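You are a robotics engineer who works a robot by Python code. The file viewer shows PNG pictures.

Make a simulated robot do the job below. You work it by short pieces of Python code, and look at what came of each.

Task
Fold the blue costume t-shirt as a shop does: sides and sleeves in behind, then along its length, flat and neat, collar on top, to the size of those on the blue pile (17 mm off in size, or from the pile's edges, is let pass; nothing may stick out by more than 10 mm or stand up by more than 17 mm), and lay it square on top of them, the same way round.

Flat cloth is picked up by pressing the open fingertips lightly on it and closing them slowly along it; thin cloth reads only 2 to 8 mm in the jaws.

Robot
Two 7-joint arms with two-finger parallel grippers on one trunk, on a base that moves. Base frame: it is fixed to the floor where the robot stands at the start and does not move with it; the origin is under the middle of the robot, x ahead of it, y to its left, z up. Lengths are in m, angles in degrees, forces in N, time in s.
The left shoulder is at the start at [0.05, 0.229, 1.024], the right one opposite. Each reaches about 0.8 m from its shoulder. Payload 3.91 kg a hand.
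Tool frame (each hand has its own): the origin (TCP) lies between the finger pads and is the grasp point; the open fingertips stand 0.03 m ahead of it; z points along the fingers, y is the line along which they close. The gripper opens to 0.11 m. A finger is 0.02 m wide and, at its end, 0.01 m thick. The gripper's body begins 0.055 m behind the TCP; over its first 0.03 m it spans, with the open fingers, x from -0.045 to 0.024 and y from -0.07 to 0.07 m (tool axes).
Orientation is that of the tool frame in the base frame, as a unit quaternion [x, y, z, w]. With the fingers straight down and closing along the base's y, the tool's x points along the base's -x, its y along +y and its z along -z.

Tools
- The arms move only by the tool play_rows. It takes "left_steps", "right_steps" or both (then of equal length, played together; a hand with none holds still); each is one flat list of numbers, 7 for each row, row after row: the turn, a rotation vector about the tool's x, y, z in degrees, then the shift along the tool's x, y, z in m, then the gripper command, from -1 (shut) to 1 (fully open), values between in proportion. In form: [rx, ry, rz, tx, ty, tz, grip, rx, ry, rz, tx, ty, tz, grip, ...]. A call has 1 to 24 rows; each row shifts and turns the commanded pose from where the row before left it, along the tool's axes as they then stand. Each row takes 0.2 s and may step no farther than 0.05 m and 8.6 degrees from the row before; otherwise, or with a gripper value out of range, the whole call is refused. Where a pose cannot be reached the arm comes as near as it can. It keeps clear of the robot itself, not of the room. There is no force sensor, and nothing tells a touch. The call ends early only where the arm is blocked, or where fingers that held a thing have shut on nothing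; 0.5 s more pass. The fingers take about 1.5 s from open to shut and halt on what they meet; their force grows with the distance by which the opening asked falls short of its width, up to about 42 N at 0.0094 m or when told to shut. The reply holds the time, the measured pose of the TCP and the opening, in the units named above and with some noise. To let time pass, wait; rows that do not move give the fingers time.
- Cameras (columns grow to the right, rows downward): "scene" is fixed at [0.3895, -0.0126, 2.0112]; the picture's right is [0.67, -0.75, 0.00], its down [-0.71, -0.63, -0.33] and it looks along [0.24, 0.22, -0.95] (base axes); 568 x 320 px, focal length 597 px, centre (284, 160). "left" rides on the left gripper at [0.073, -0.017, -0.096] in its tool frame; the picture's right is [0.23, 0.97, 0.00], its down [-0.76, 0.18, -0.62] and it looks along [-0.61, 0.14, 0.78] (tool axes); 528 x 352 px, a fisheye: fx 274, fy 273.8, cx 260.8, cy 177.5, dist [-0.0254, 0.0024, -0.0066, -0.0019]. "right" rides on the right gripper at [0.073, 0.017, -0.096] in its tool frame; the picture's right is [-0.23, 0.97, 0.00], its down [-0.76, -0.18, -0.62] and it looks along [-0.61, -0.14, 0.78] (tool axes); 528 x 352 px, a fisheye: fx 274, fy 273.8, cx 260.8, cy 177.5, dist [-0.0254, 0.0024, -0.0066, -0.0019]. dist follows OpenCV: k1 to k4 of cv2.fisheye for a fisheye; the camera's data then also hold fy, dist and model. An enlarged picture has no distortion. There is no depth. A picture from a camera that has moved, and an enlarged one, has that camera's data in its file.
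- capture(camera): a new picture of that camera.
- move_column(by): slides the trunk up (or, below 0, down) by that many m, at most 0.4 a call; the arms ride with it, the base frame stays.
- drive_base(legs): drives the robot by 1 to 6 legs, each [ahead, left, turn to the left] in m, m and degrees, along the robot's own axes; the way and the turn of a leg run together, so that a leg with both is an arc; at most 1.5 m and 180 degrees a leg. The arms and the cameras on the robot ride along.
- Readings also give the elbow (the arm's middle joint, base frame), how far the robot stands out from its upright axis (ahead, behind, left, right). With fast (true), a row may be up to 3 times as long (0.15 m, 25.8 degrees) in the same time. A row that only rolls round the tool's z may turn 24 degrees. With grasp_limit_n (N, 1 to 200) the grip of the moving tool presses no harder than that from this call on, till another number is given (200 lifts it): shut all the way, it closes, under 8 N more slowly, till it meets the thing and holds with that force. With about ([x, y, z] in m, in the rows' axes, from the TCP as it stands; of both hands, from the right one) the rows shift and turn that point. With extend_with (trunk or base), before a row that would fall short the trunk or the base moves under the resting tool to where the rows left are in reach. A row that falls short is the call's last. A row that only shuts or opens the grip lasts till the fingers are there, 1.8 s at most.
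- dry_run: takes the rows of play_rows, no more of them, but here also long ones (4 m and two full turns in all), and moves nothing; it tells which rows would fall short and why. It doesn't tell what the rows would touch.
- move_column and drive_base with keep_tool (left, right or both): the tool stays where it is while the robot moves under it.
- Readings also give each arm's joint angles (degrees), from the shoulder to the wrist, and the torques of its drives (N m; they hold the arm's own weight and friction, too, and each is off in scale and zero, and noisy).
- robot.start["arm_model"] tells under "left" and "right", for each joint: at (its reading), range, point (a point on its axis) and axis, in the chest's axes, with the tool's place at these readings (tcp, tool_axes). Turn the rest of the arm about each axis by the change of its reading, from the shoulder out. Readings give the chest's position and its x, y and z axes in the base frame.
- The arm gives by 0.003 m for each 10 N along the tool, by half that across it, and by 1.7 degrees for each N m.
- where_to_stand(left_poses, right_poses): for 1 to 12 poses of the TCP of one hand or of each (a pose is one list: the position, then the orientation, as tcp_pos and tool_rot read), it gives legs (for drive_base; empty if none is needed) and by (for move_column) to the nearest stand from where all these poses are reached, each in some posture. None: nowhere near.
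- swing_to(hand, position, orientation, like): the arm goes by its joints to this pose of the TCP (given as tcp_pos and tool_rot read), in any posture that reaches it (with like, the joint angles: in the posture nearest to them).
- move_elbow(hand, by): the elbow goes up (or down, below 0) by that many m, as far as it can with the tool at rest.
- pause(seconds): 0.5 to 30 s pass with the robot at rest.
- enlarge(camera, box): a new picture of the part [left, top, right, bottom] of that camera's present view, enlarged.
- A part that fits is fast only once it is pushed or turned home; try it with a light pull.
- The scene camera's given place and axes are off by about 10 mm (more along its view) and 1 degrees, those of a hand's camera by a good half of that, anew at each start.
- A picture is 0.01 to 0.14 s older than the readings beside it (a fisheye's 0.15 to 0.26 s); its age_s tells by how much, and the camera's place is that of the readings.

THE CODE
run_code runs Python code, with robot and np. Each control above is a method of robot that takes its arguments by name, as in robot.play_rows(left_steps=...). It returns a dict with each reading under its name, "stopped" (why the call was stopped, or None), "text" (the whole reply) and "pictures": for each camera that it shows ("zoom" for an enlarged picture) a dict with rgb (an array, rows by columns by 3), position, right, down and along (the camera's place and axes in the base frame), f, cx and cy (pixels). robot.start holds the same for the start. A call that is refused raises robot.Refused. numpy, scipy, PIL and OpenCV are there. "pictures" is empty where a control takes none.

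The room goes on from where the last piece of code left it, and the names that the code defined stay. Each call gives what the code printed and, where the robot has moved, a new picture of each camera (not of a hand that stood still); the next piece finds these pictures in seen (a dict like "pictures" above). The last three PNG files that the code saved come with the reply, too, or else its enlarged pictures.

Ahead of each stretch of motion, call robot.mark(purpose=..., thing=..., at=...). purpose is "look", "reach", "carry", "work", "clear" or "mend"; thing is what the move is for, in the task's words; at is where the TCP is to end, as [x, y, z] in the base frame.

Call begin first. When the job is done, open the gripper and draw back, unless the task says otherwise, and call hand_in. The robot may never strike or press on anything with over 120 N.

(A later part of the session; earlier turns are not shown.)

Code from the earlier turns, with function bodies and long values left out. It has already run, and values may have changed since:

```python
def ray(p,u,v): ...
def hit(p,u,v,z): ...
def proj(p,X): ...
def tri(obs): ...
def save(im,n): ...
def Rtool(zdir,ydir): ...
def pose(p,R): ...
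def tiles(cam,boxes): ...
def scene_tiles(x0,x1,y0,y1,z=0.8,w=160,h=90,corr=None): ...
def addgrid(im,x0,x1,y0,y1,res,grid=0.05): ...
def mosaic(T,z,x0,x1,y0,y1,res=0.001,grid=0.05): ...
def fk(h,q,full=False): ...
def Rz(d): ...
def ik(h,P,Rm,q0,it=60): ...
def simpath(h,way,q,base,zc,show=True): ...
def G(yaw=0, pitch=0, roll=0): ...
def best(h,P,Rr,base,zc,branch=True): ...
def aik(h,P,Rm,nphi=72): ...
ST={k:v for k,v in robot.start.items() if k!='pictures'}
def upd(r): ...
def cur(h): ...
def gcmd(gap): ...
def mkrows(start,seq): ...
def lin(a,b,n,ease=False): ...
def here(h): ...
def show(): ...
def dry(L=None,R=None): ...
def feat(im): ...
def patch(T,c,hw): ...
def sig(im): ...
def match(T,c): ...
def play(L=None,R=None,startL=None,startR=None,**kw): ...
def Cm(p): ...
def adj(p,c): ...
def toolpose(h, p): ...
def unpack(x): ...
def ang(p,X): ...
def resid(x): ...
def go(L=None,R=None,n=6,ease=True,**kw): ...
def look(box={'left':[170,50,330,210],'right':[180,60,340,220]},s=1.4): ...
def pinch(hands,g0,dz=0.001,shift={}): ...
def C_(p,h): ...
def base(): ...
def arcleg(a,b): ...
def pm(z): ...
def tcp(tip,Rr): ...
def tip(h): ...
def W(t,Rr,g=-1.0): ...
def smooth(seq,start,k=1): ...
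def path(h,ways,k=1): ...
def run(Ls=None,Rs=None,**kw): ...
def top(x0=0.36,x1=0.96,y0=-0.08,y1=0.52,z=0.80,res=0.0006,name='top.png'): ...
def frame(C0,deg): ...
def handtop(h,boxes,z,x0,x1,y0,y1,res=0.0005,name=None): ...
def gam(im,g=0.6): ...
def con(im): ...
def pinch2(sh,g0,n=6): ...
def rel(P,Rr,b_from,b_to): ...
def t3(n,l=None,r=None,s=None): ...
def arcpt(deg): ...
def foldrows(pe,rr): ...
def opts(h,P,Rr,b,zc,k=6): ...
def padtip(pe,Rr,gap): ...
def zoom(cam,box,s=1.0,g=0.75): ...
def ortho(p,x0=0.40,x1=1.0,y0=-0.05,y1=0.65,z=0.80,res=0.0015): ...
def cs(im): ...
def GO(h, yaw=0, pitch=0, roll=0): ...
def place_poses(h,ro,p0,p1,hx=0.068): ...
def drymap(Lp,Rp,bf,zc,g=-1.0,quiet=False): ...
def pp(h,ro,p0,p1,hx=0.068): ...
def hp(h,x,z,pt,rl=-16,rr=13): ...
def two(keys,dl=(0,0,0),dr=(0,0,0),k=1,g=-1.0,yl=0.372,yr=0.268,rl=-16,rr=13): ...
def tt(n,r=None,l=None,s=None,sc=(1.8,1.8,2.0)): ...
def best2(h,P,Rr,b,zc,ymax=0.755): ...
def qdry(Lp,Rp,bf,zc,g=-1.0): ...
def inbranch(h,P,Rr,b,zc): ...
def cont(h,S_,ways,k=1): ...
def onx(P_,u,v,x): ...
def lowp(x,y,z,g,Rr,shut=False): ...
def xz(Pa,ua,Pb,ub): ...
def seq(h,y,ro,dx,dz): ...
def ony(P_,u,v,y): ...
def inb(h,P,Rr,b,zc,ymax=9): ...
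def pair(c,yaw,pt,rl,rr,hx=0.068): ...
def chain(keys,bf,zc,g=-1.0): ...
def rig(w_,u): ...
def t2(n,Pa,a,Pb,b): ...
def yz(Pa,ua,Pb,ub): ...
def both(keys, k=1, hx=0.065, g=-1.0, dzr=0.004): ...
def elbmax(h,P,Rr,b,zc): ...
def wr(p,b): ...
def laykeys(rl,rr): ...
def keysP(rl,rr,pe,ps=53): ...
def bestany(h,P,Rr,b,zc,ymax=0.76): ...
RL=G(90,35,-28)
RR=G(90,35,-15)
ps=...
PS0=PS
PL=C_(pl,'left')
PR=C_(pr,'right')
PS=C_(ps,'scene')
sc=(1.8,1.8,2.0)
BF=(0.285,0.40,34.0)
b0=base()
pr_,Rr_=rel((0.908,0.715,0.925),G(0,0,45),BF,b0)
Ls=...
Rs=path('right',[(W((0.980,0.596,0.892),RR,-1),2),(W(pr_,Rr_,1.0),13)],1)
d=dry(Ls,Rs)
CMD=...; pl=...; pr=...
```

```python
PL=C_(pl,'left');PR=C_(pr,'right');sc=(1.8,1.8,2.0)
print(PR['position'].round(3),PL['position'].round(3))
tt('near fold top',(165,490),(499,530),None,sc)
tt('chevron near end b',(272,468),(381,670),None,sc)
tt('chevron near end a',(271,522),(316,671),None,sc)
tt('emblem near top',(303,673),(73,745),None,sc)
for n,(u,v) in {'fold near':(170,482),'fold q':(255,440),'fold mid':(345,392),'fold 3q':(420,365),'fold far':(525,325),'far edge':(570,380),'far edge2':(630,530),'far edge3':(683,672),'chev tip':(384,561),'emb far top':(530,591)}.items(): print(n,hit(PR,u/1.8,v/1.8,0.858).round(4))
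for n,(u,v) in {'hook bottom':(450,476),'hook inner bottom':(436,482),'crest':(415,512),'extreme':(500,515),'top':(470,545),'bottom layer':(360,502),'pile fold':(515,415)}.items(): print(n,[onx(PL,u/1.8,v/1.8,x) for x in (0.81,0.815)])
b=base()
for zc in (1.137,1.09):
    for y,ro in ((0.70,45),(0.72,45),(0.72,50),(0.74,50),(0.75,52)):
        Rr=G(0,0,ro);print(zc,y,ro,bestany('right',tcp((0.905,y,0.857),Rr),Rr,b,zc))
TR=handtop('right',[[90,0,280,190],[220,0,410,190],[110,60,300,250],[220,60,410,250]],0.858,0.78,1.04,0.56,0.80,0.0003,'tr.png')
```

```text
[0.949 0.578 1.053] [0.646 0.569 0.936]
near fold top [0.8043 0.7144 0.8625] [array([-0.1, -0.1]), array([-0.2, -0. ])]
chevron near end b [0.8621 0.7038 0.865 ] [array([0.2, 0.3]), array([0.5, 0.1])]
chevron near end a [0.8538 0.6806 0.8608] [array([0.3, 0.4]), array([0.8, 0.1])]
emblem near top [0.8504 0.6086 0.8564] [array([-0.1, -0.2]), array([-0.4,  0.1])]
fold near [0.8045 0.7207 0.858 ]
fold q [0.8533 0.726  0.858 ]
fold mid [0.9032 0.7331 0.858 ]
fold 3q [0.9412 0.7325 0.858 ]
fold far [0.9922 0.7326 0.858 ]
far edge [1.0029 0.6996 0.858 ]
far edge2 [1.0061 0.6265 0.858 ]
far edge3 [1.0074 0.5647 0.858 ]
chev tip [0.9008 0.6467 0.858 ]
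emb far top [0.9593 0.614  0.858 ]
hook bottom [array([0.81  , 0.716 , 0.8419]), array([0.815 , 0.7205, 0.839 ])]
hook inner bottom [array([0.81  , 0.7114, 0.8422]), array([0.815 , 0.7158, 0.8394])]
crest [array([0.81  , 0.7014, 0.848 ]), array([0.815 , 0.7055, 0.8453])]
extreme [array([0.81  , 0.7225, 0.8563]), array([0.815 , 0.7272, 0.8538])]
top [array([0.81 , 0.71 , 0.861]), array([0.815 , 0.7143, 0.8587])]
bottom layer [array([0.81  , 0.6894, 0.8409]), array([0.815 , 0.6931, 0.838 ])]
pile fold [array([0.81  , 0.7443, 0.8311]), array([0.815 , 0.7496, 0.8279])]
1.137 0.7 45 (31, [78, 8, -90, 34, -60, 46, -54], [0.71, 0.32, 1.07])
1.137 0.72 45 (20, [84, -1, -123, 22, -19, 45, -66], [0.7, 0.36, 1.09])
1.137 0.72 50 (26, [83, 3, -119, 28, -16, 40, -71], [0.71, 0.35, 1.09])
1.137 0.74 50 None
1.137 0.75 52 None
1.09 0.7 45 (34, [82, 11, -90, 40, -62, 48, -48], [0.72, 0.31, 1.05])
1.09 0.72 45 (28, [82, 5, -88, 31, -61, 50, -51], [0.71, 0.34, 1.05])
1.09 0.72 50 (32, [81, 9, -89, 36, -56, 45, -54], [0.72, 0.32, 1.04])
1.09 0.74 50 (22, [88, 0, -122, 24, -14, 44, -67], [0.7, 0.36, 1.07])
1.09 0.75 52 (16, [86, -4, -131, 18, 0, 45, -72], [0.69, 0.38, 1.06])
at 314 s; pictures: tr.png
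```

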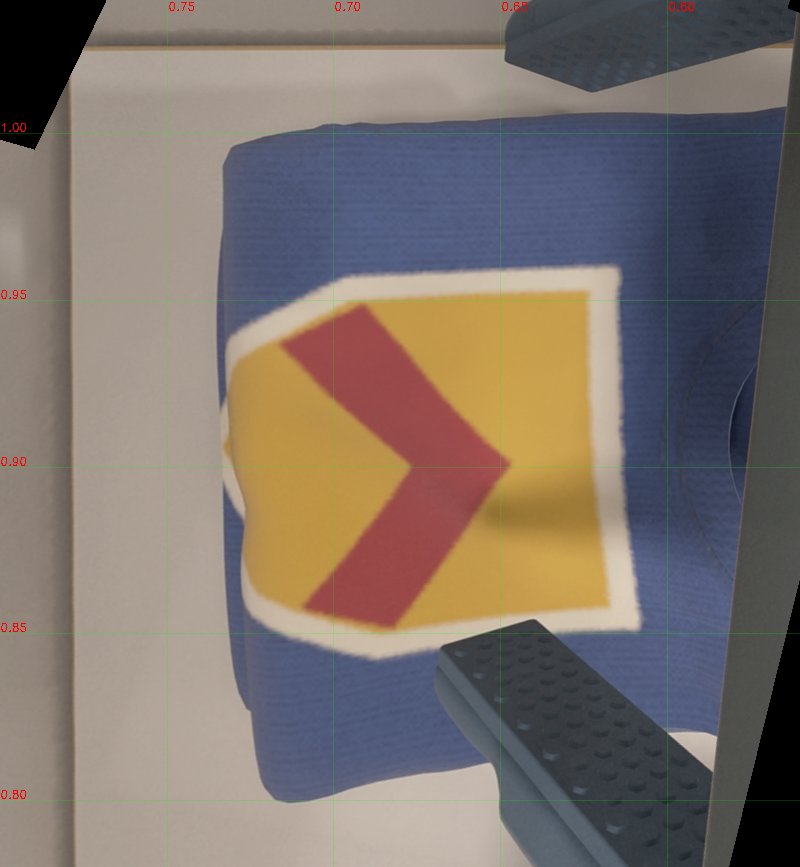

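```python
RP=G(3,0,50)
Rs=path('right',[(W((0.912,0.705,0.905),G(1,0,49),1.0),5),(W((0.905,0.720,0.886),RP,1.0),3),(W((0.905,0.720,0.876),RP,1.0),2),(W((0.905,0.716,0.870),RP,1.0),2),(W((0.905,0.706,0.866),RP,1.0),3)],1)
d=dry(None,Rs)
if 'every row' in d['text']:
    robot.mark(purpose='mend',thing='blue costume t-shirt',at=[0.905,0.683,0.885])
    r=run(None,Rs);show()
    pl,il=zoom('left',[240,10,380,150],1.8,0.6);pr,ir=zoom('right',[80,0,450,250],1.8)
    save(il,'l.png');save(ir,'r.png')
```

```text
every row is in reach
right at [0.9065 0.6821 0.8848] err mm [ 0.3 -1.  -0.5] deg [ 0.   0.1 -0.3] gap 0.1098 tq [10.85, -0.44, 1.65, 0.95, 0.65, -0.21, -0.25]
left [0.7612, 0.6024, 0.9057] [0.083, 0.915, 0.29, 0.269] gap 0.0 q [84.0, 4.2, -102.0, 90.5, 38.6, -90.3, 55.0] tq [16.53, 0.08, 7.24, 0.13, -0.4, -0.3, -0.03] elb [0.4969, 0.755, 1.1021]
right [0.9065, 0.6821, 0.8848] [0.626, 0.656, 0.291, -0.307] gap 0.1098 q [73.3, 7.1, -75.0, 30.3, -66.2, 50.1, -62.0] tq [10.85, -0.44, 1.65, 0.95, 0.65, -0.21, -0.25] elb [0.7079, 0.3229, 1.055]
base [0.2852, 0.3839, 27.2] chest [0.2843, 0.3843, 1.1389] out [0.76, 0.3, 0.3, 0.31] t 317.3
at 317 s; pictures: scene, right, l.png, r.png
```

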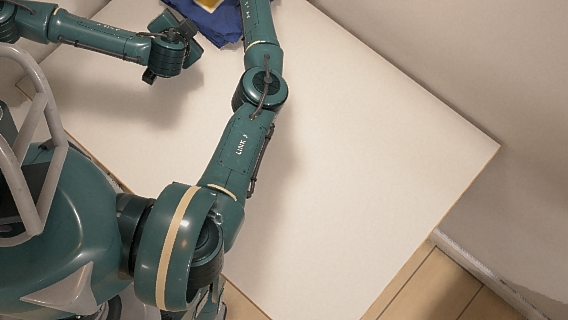

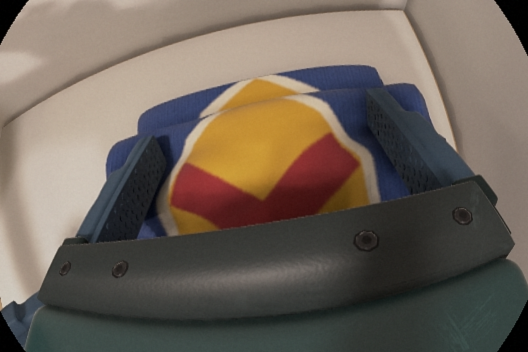

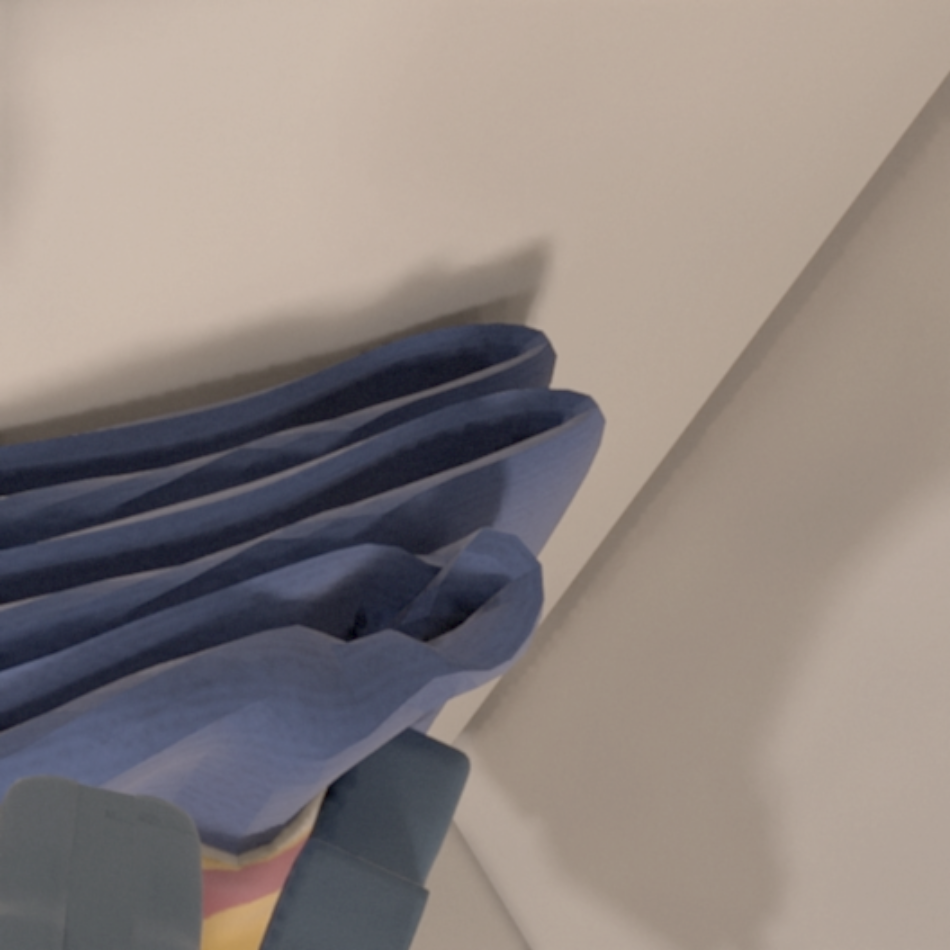

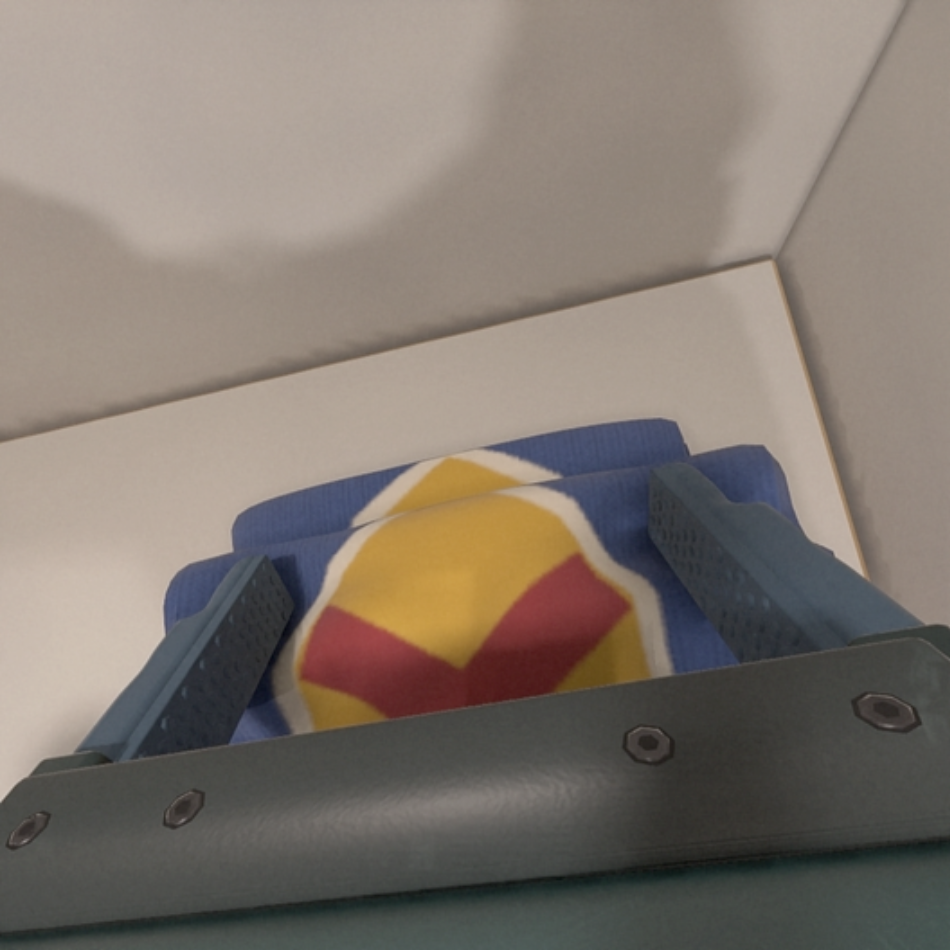

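```python
PL2=C_(pl,'left');PR=C_(pr,'right')
for n,(u,v) in {'tip low':(495,532),'tip ext':(543,580),'wall':(400,622),'face at wall':(392,632),'bottom':(380,546),'face edge':(300,627)}.items(): print(n,[onx(PL2,u/1.8,v/1.8,x) for x in (0.805,0.812,0.82)])
print('hump',[onx(PL2,235/1.8,865/1.8,x) for x in (0.845,0.85,0.855)])
print('finger corner',[onx(PL2,408/1.8,728/1.8,x) for x in (0.835,0.84,0.845)],tip('right'))
for n,(u,v) in {'fold near':(185,567),'fold q':(330,535),'fold mid':(470,494),'fold 3q':(640,466),'fold far':(760,445)}.items(): print(n,[hit(PR,u/1.8,v/1.8,z).round(4) for z in (0.848,0.855)])
for n,(u,v) in {'pile near':(245,508),'pile mid':(460,450),'pile far':(668,418)}.items(): print(n,hit(PR,u/1.8,v/1.8,0.824).round(4))
pl,il=zoom('left',[90,20,350,230],1.9,0.6);ps,is_=zoom('scene',[150,0,290,70],2.0)
save(il,'l.png');save(is_,'s.png')
```

```text
tip low [array([0.805 , 0.7095, 0.8474]), array([0.812 , 0.7157, 0.8435]), array([0.82  , 0.7227, 0.8391])]
tip ext [array([0.805 , 0.7122, 0.8572]), array([0.812 , 0.7185, 0.8538]), array([0.82  , 0.7257, 0.8498])]
wall [array([0.805 , 0.687 , 0.8559]), array([0.812 , 0.6922, 0.8524]), array([0.82  , 0.6981, 0.8484])]
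face at wall [array([0.805, 0.685, 0.857]), array([0.812 , 0.6901, 0.8535]), array([0.82  , 0.6959, 0.8496])]
bottom [array([0.805 , 0.6908, 0.8436]), array([0.812 , 0.6962, 0.8396]), array([0.82  , 0.7023, 0.835 ])]
face edge [array([0.805 , 0.6724, 0.8516]), array([0.812 , 0.677 , 0.8479]), array([0.82  , 0.6822, 0.8437])]
hump [array([0.845 , 0.6651, 0.8667]), array([0.85  , 0.6675, 0.8649]), array([0.855 , 0.6699, 0.8632])]
finger corner [array([0.835 , 0.6998, 0.8592]), array([0.84  , 0.7033, 0.8572]), array([0.845 , 0.7067, 0.8552])] [0.90534776 0.70505846 0.86552355]
fold near [array([0.8014, 0.7194, 0.848 ]), array([0.8075, 0.7161, 0.855 ])]
fold q [array([0.8586, 0.7223, 0.848 ]), array([0.8617, 0.7189, 0.855 ])]
fold mid [array([0.909 , 0.7285, 0.848 ]), array([0.9097, 0.7247, 0.855 ])]
fold 3q [array([0.9638, 0.7278, 0.848 ]), array([0.9618, 0.7241, 0.855 ])]
fold far [array([0.999 , 0.7278, 0.848 ]), array([0.9952, 0.7241, 0.855 ])]
pile near [0.8093 0.7531 0.824 ]
pile mid [0.9046 0.7611 0.824 ]
pile far [0.9838 0.7579 0.824 ]
at 317 s; pictures: l.png, s.png
```

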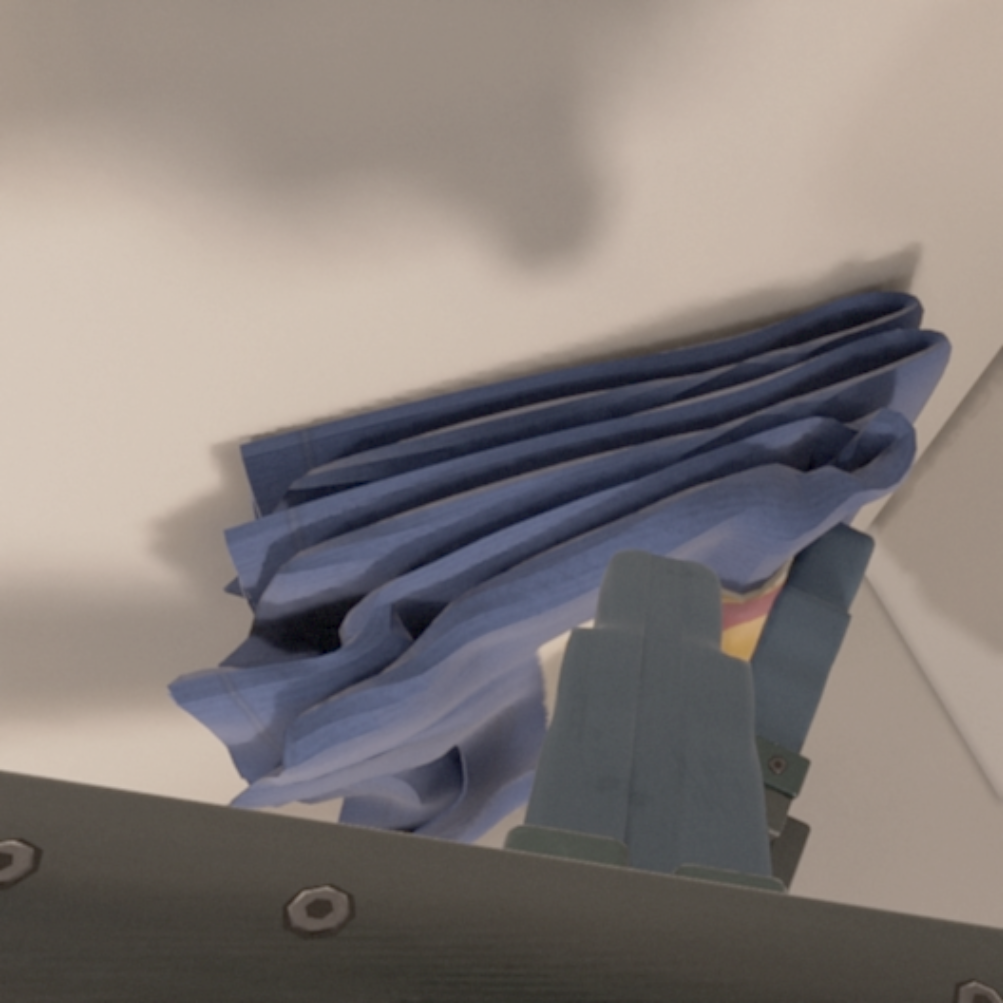

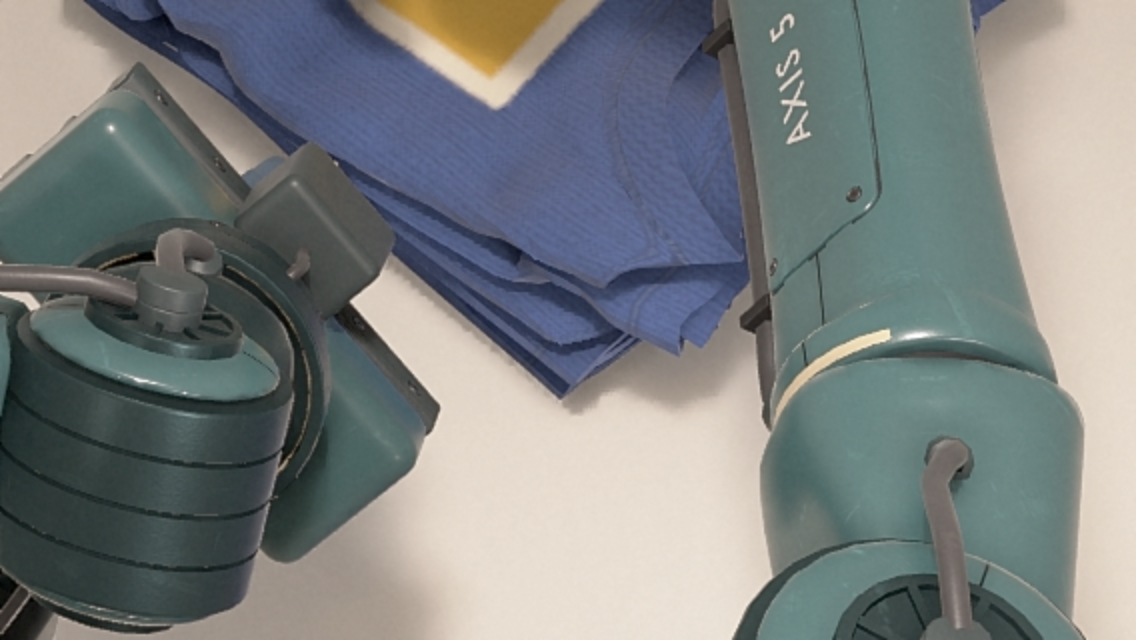

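```python
PL=C_(pl,'left');PS=C_(ps,'scene');sc=(1.8,1.9,2.0)
print('pile lower hem corner before/after',hit(PS0,537/2,376/2,0.80).round(4),hit(PS,564/2,399/2,0.80).round(4))
print('pile near edge before/after',hit(PS0,235/2,98/2,0.80).round(4),hit(PS,410/2,265/2,0.80).round(4),hit(PS,90/2,8/2,0.80).round(4))
tt('pile upper hem corner',None,(224,531),(567,388),sc)
tt('pile shoulder',None,(290,566),(553,344),sc)
tt('near hem corner',None,(169,686),(680,355),sc)
tt('near shoulder',None,(284,742),(604,288),sc)
tt('near collar tip',None,(229,804),(744,261),sc)
tt('kink',None,(345,618),(517,281),sc)
tt('emblem near top',None,(538,648),(499,109),sc)
T=top(0.78,0.96,0.49,0.72,0.84,0.0003,'t1.png')
```

```text
pile lower hem corner before/after [0.8155 0.5685 0.8   ] [0.8152 0.5578 0.8   ]
pile near edge before/after [0.8233 0.6956 0.8   ] [0.8174 0.6199 0.8   ] [0.8168 0.7482 0.8   ]
pile upper hem corner [0.8114 0.5502 0.8205] [array([-1. , -0.3]), array([-0.2, -0.7])]
pile shoulder [0.8158 0.5588 0.83  ] [array([-2.7, -0.8]), array([-0.8, -1.9])]
near hem corner [0.8325 0.5252 0.8396] [array([-0.6, -0.1]), array([-0.2, -0.5])]
near shoulder [0.8247 0.5432 0.8647] [array([-1.8, -0.3]), array([-0.6, -1.2])]
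near collar tip [0.8566 0.5221 0.862 ] [array([-1.6, -0.2]), array([-0.5, -1.2])]
kink [0.8154 0.5674 0.8484] [array([5.2, 1.4]), array([1.6, 3.4])]
emblem near top [0.849  0.6069 0.8563] [array([-0.8, -0. ]), array([-0.6, -0.7])]
at 317 s; pictures: t1.png
```

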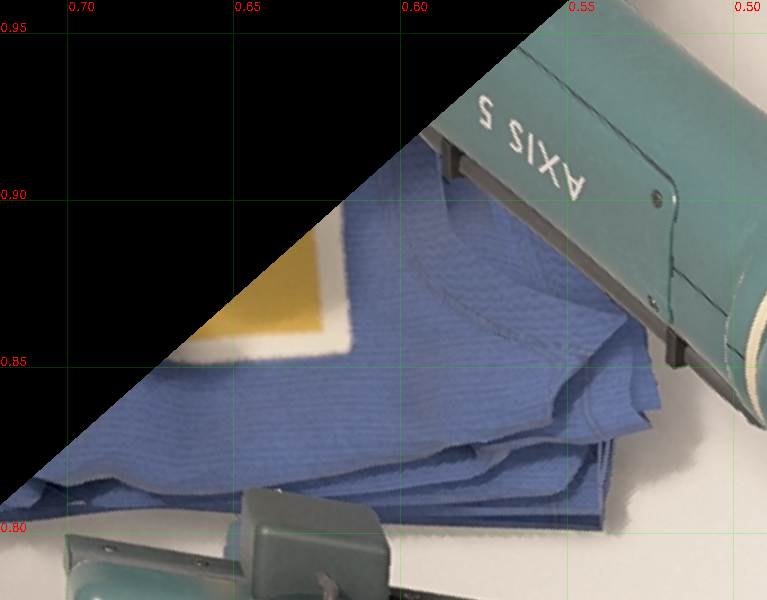

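```python
RL2=G(90,30,-33)
Rs=path('right',[(W((0.905,0.7025,0.860),RP,1.0),3),(W((0.905,0.702,0.854),RP,1.0),4)],0)
Ls=path('left',[(W((0.803,0.585,0.892),RL2,-1),3),(W((0.835,0.566,0.885),RL2,-1),4)],1)
d=dry(Ls,Rs)
if 'every row' in d['text']:
    robot.mark(purpose='mend',thing='blue costume t-shirt',at=[0.905,0.679,0.873])
    r=run(Ls,Rs);show()
    pl,il=zoom('left',[130,0,430,200],1.9,0.6);pr,ir=zoom('right',[80,0,450,250],1.8)
    save(il,'l.png');save(ir,'r.png')
```

```text
every row is in reach
left at [0.819  0.5535 0.9067] err mm [ 0.3  0.1 -0.1] deg [ 0.2 -0.3  0.2] gap 0.0 tq [16.61, -0.13, 6.68, 0.18, -0.39, 0.0, -0.07]
right at [0.906  0.6801 0.8791] err mm [-0.2  1.   5.8] deg [ 0.8  0.2 -0.3] gap 0.1098 tq [7.31, 1.77, -1.03, 0.16, -0.86, 0.45, -0.3]
left [0.819, 0.5535, 0.9067] [0.072, 0.925, 0.25, 0.276] gap 0.0 q [81.7, -7.5, -97.7, 71.0, 40.3, -83.6, 49.4] tq [16.61, -0.13, 6.68, 0.18, -0.39, 0.0, -0.07] elb [0.519, 0.695, 1.0922]
right [0.906, 0.6801, 0.8791] [0.624, 0.653, 0.295, -0.311] gap 0.1098 q [72.4, 7.3, -74.2, 30.2, -65.6, 49.6, -63.4] tq [7.31, 1.77, -1.03, 0.16, -0.86, 0.45, -0.3] elb [0.7071, 0.3222, 1.05]
base [0.2852, 0.3839, 27.2] chest [0.2836, 0.3843, 1.1388] out [0.76, 0.3, 0.3, 0.32] t 319.7
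at 320 s; pictures: scene, right, left, l.png, r.png
```

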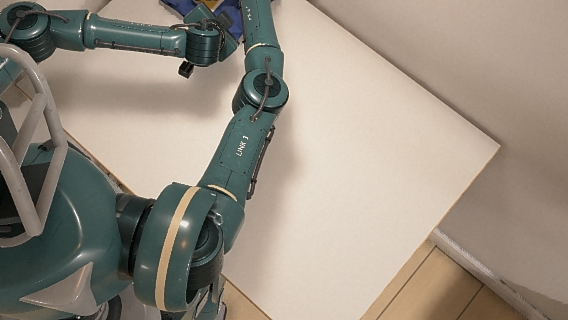

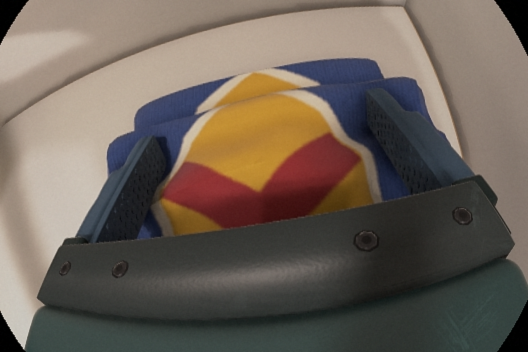

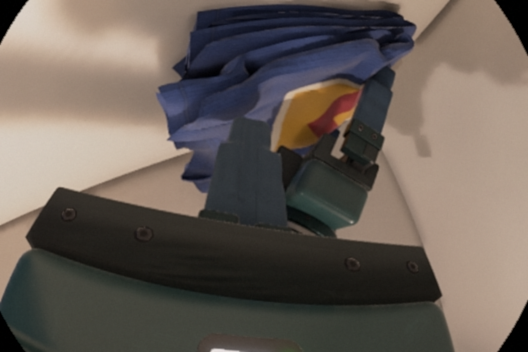

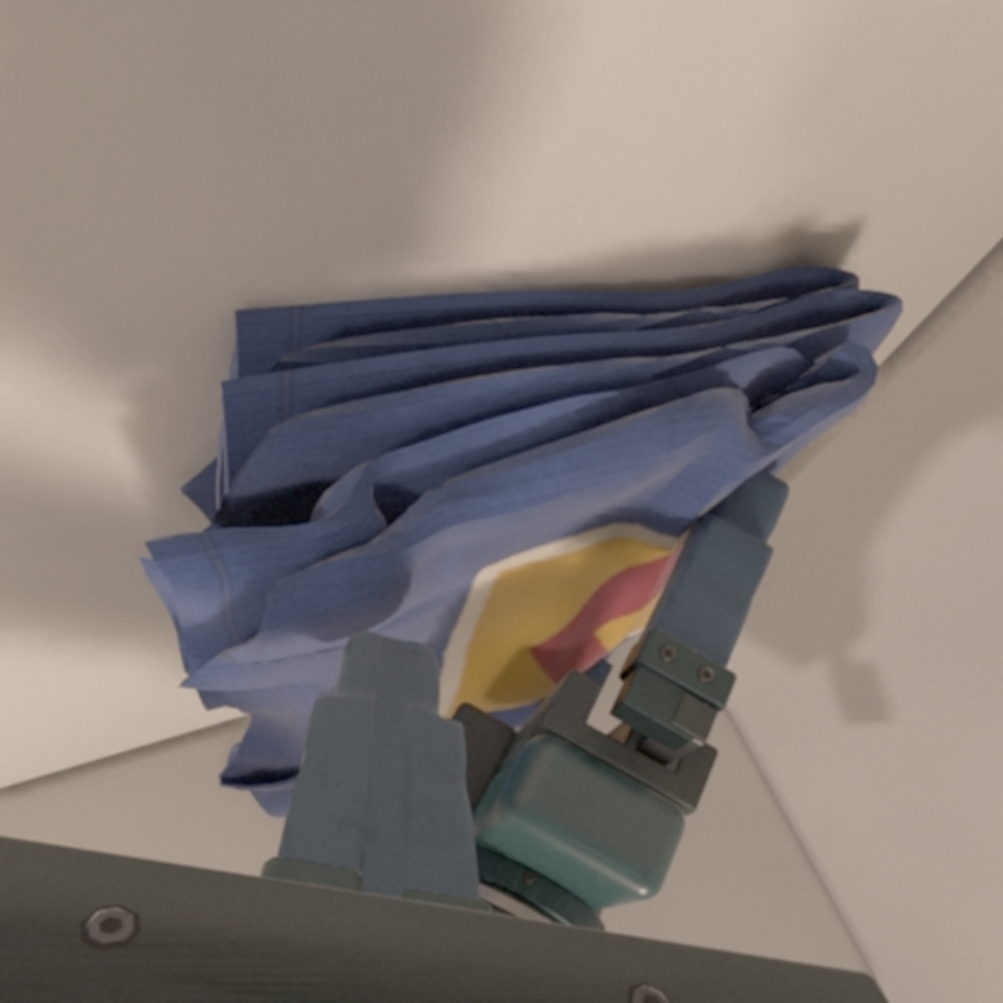

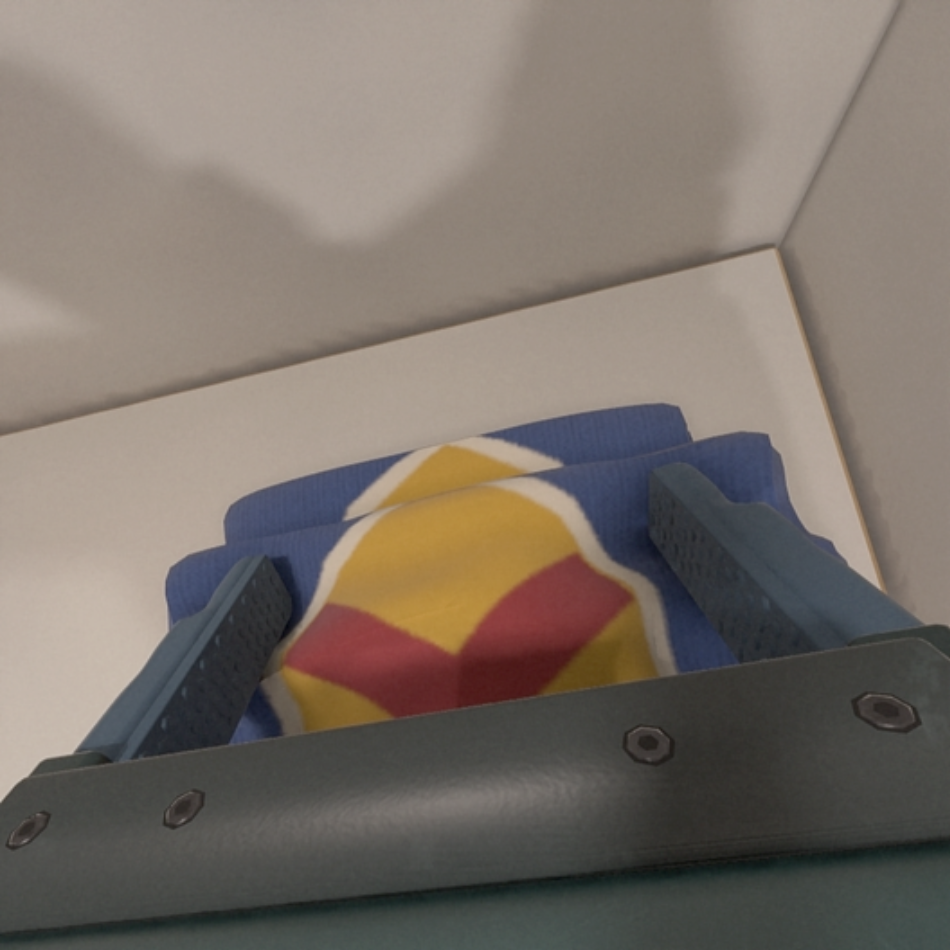

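```python
def lowc(Rr,hy=0.01):
    cs=[Rr.apply([a*0.01,b*hy,0]) for a in(-1,1) for b in(-1,1)];return min(cs,key=lambda c:c[2])
lc=lowc(RL2);print(lc.round(4))
c0=np.array([0.846,0.562,0.843])-lc;c1=np.array([0.834,0.566,0.843])-lc
Ls=path('left',[(W(c0+[0,0,0.025],RL2,-1),2),(W(c0,RL2,-1),4),(W(c0,RL2,-1),1),(W(c1,RL2,-1),5)],0)
d=dry(Ls,None)
if 'every row' in d['text']:
    robot.mark(purpose='work',thing='blue costume t-shirt',at=[float(v) for v in Ls[-1][0]])
    r=run(Ls,None);show()
    pl,il=zoom('left',[110,0,430,220],1.9,0.6);ps,is_=zoom('scene',[150,0,290,70],2.0)
    save(il,'l.png');save(is_,'s.png')
```

```text
[-0.0084 -0.0059 -0.0097]
every row is in reach
left at [0.8274 0.5578 0.8777] err mm [ 1.4 -1.6  3.2] deg [ 0.2 -0.8 -0.1] gap 0.0 tq [12.99, 0.45, 4.13, 0.17, 0.48, -0.79, -0.05]
left [0.8274, 0.5578, 0.8777] [0.073, 0.924, 0.25, 0.281] gap 0.0 q [79.7, -8.6, -100.6, 66.9, 39.1, -79.2, 50.2] tq [12.99, 0.45, 4.13, 0.17, 0.48, -0.79, -0.05] elb [0.5189, 0.6888, 1.0788]
right [0.9058, 0.6799, 0.8792] [0.624, 0.653, 0.295, -0.312] gap 0.1098 q [72.5, 7.5, -74.4, 30.6, -65.7, 49.6, -62.9] tq [7.08, 1.64, -0.72, 0.0, -0.9, 0.41, -0.2] elb [0.7079, 0.3211, 1.0489]
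base [0.2852, 0.3839, 27.2] chest [0.2832, 0.3841, 1.1369] out [0.76, 0.3, 0.3, 0.32] t 322.4
at 323 s; pictures: scene, left, l.png, s.png
```

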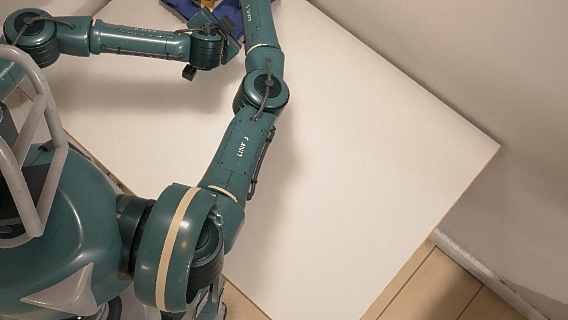

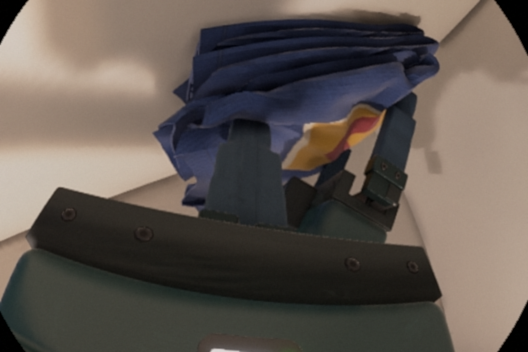

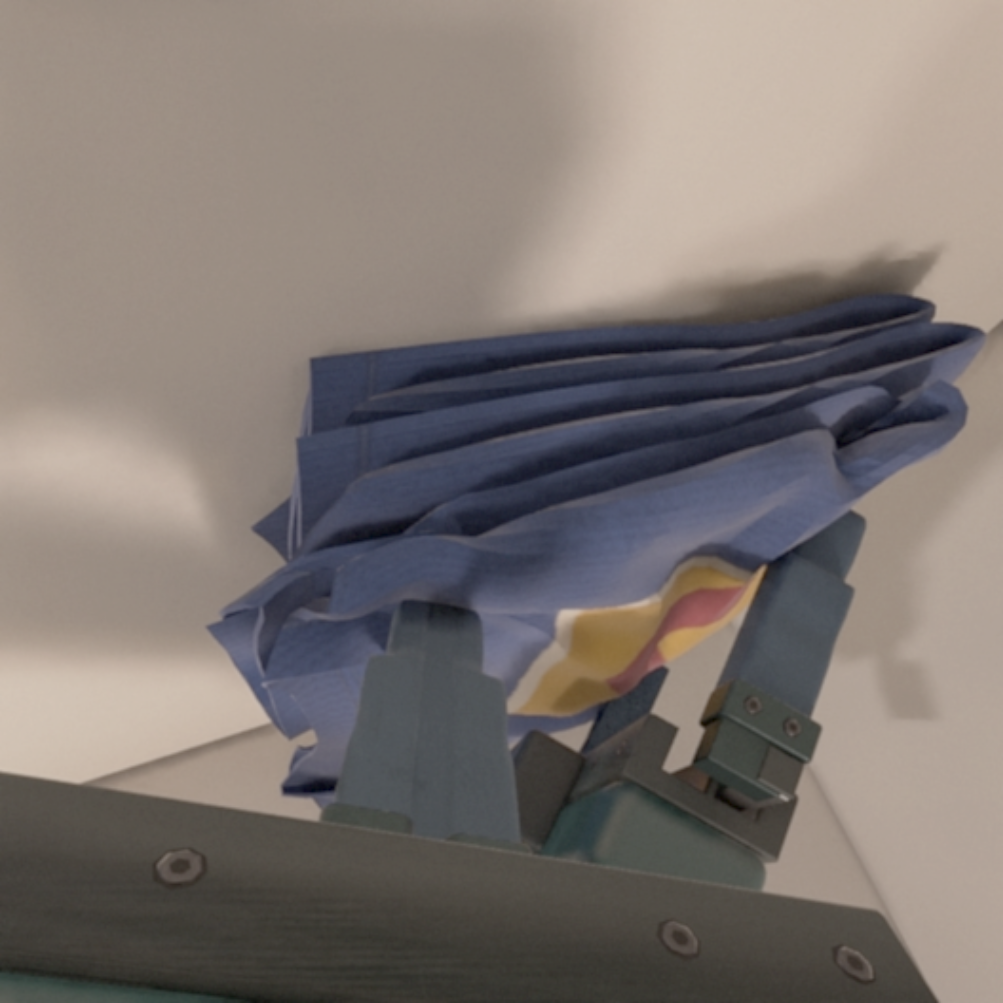

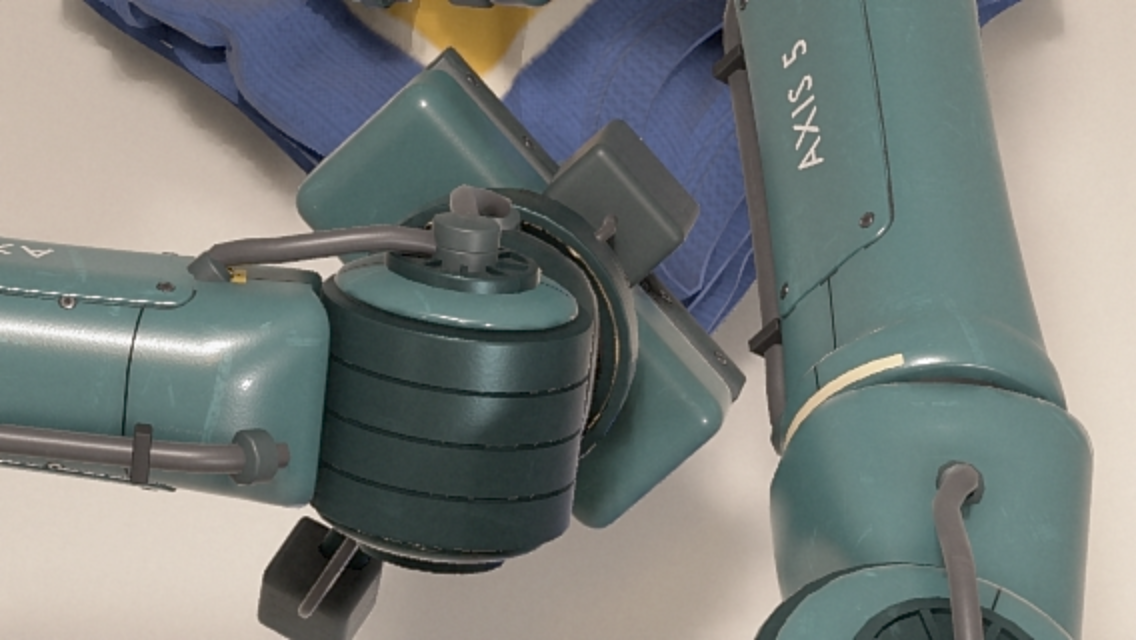

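```python
robot.mark(purpose='mend',thing='blue costume t-shirt',at=[0.905,0.695,0.877])
Rs=path('right',[(W((0.905,0.703,0.872),RP,1.0),2),(W((0.905,0.712,0.882),RP,1.0),2)],0)
run(None,Rs)
cl=CMD['left']
upd(robot.move_column(by=-0.05,keep_tool='both'));CMD={};show()
print(tip('left').round(4),tip('right').round(4))
pl,il=zoom('left',[250,0,460,160],1.9,0.6);pr,ir=zoom('right',[80,0,450,250],1.8)
save(il,'l.png');save(ir,'r.png')
```

```text
right at [0.9058 0.6889 0.9004] err mm [-0.4 -0.2 -0.9] deg [-0.   0.2 -0.1] gap 0.1098 tq [11.69, -0.86, 1.64, 1.34, 0.83, -0.27, -0.19]
left [0.8274, 0.5584, 0.8776] [0.073, 0.924, 0.25, 0.28] gap 0.0 q [83.8, -7.3, -97.0, 70.4, 41.8, -83.2, 48.0] tq [12.16, 0.63, 4.02, -0.07, 0.46, -0.78, -0.04] elb [0.5201, 0.6968, 1.0561]
right [0.906, 0.6892, 0.9012] [0.626, 0.656, 0.291, -0.307] gap 0.1098 q [79.3, 9.2, -76.8, 36.0, -67.3, 52.5, -53.6] tq [10.94, -0.39, 2.17, 0.46, 0.81, -0.46, -0.26] elb [0.718, 0.3159, 1.0381]
base [0.2852, 0.3839, 27.2] chest [0.2842, 0.384, 1.0915] out [0.76, 0.3, 0.3, 0.33] t 325.9
[0.844  0.571  0.8561] [0.9048 0.7122 0.8819]
at 326 s; pictures: scene, right, l.png, r.png
```

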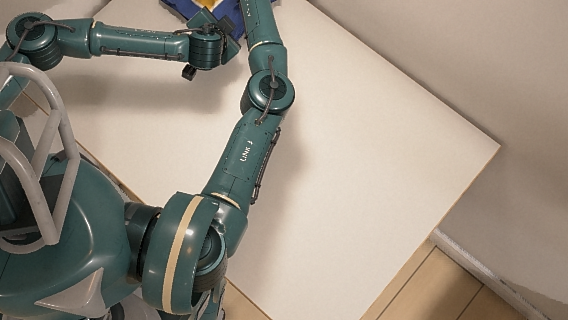

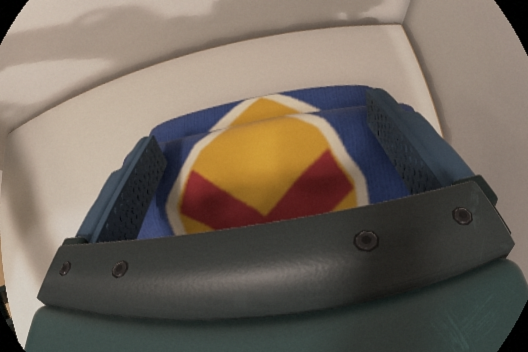

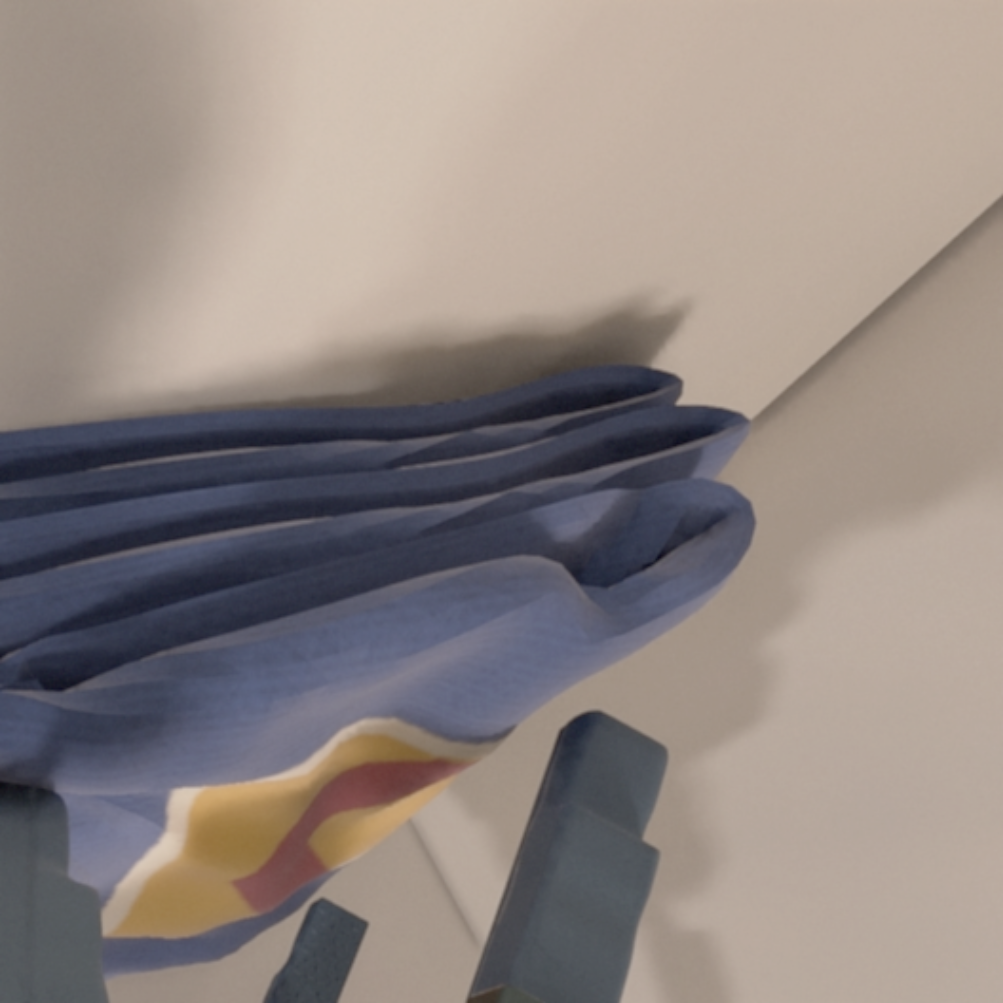

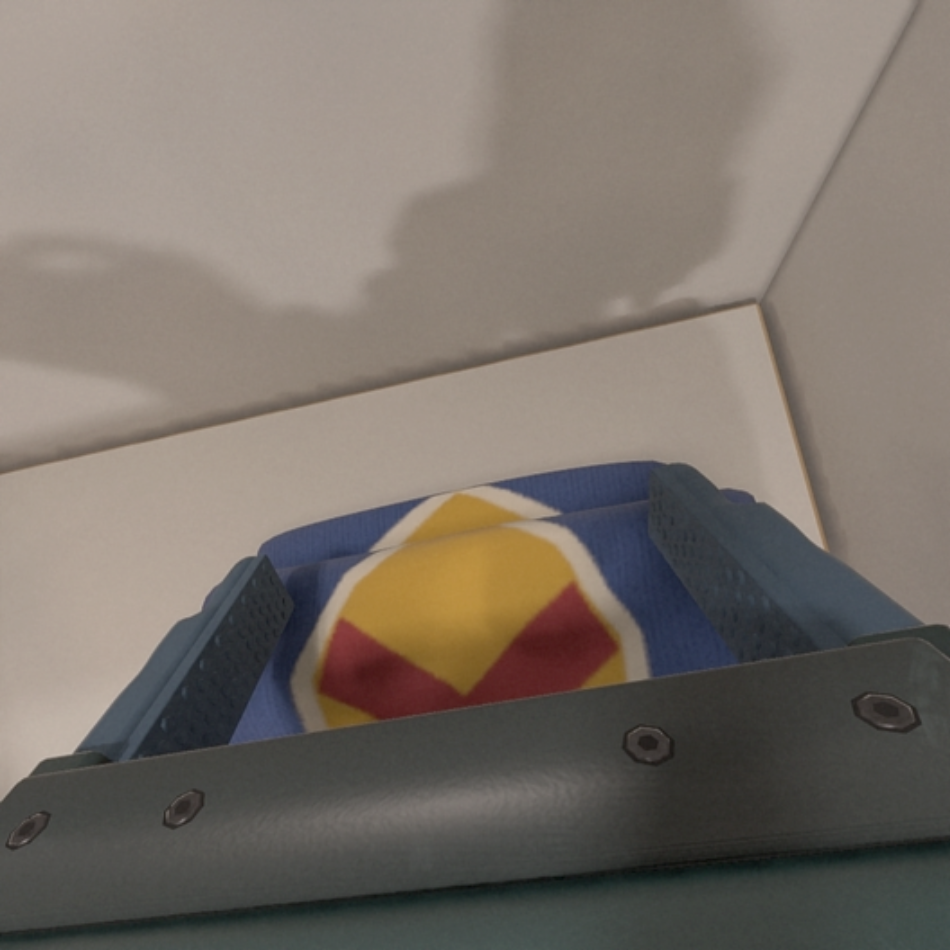

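```python
PL=C_(pl,'left');PR=C_(pr,'right');sc=(1.8,1.9,2.0)
for n,(u,v) in {'fold near':(280,570),'fold q':(375,553),'fold mid':(465,531),'fold 3q':(640,501),'fold far':(740,489)}.items(): print(n,[hit(PR,u/1.8,v/1.8,z).round(4) for z in (0.848,0.855)])
for n,(u,v) in {'pile near':(280,534),'pile mid':(465,489),'pile far':(650,461)}.items(): print(n,hit(PR,u/1.8,v/1.8,0.824).round(4))
tt('chevron near end b',(338,618),(473,761),None,sc)
tt('chevron near end a',(318,690),(368,762),None,sc)
tt('chevron inner',(466,694),(308,837),None,sc)
print('near fold',[onx(PL,755/1.9,520/1.9,x) for x in (0.80,0.805,0.81)])
print('pile fold',[onx(PL,750/1.9,422/1.9,x) for x in (0.807,0.811,0.815)])
```

```text
fold near [array([0.8296, 0.726 , 0.848 ]), array([0.8337, 0.723 , 0.855 ])]
fold q [array([0.8689, 0.7267, 0.848 ]), array([0.8713, 0.7237, 0.855 ])]
fold mid [array([0.9041, 0.7296, 0.848 ]), array([0.9049, 0.7265, 0.855 ])]
fold 3q [array([0.9664, 0.73  , 0.848 ]), array([0.9645, 0.7269, 0.855 ])]
fold far [array([0.9986, 0.7285, 0.848 ]), array([0.9953, 0.7254, 0.855 ])]
pile near [0.8157 0.7535 0.824 ]
pile mid [0.9032 0.7595 0.824 ]
pile far [0.9798 0.7572 0.824 ]
chevron near end b [0.8626 0.6966 0.8662] [array([2.8, 2.3]), array([ 5.2, -0.4])]
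chevron near end a [0.8561 0.6699 0.8614] [array([9. , 8.9]), array([18.8, -2.9])]
chevron inner [0.9001 0.6697 0.8609] [array([-0.7, -0.9]), array([-1.2,  0.4])]
near fold [array([0.8   , 0.7077, 0.8576]), array([0.805 , 0.7177, 0.8547]), array([0.81  , 0.7278, 0.8518])]
pile fold [array([0.807 , 0.7382, 0.8322]), array([0.811 , 0.7469, 0.829 ]), array([0.815 , 0.7557, 0.8259])]
at 326 s; pictures: none, as the robot has not moved
```

```python
RP1=G(1,0,51);RP2=G(0,0,51)
Rs=path('right',[(W((0.904,0.7225,0.874),RP1,1.0),2),(W((0.904,0.7225,0.857),RP1,1.0),4),(W((0.904,0.7225,0.857),RP1,1.0),1),(W((0.9035,0.735,0.857),RP1,1.0),5)],0)
p,r_=cur('left');Ls=path('left',[((p+[0,0,-0.003],r_,-1.0),3),((p+[0,0,-0.003],r_,-1.0),9)],0)
d=dry(Ls,Rs)
if 'every row' in d['text']:
    robot.mark(purpose='mend',thing='blue costume t-shirt',at=[0.903,0.72,0.876])
    r=run(Ls,Rs);show()
    pl,il=zoom('left',[130,0,460,220],1.9,0.6);pr,ir=zoom('right',[80,0,450,250],1.8)
    save(il,'l.png');save(ir,'r.png')
    PR=C_(pr,'right')
```

```text
every row is in reach
left at [0.8275 0.5583 0.877 ] err mm [ 0.1 -0.1  2.4] deg [-0.  -0.1  0.1] gap 0.0 tq [10.63, 0.65, 3.18, 0.15, 0.85, -0.68, -0.07]
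right at [0.9035 0.7121 0.8755] err mm [-0.4  0.4 -0.4] deg [-0.2 -0.2  0.3] gap 0.1098 tq [11.51, -1.04, 1.29, 1.34, 0.74, -0.34, -0.26]
left [0.8275, 0.5583, 0.877] [0.072, 0.924, 0.25, 0.281] gap 0.0 q [83.7, -7.4, -97.1, 70.3, 41.5, -83.1, 48.1] tq [10.63, 0.65, 3.18, 0.15, 0.85, -0.68, -0.07] elb [0.5201, 0.6968, 1.0561]
right [0.9035, 0.7121, 0.8755] [0.631, 0.646, 0.301, -0.306] gap 0.1098 q [77.3, 2.6, -75.4, 26.4, -66.6, 50.0, -58.3] tq [11.51, -1.04, 1.29, 1.34, 0.74, -0.34, -0.26] elb [0.7021, 0.3479, 1.028]
base [0.2852, 0.3839, 27.2] chest [0.2838, 0.3841, 1.0914] out [0.77, 0.3, 0.3, 0.3] t 328.6
at 329 s; pictures: scene, right, l.png, r.png
```

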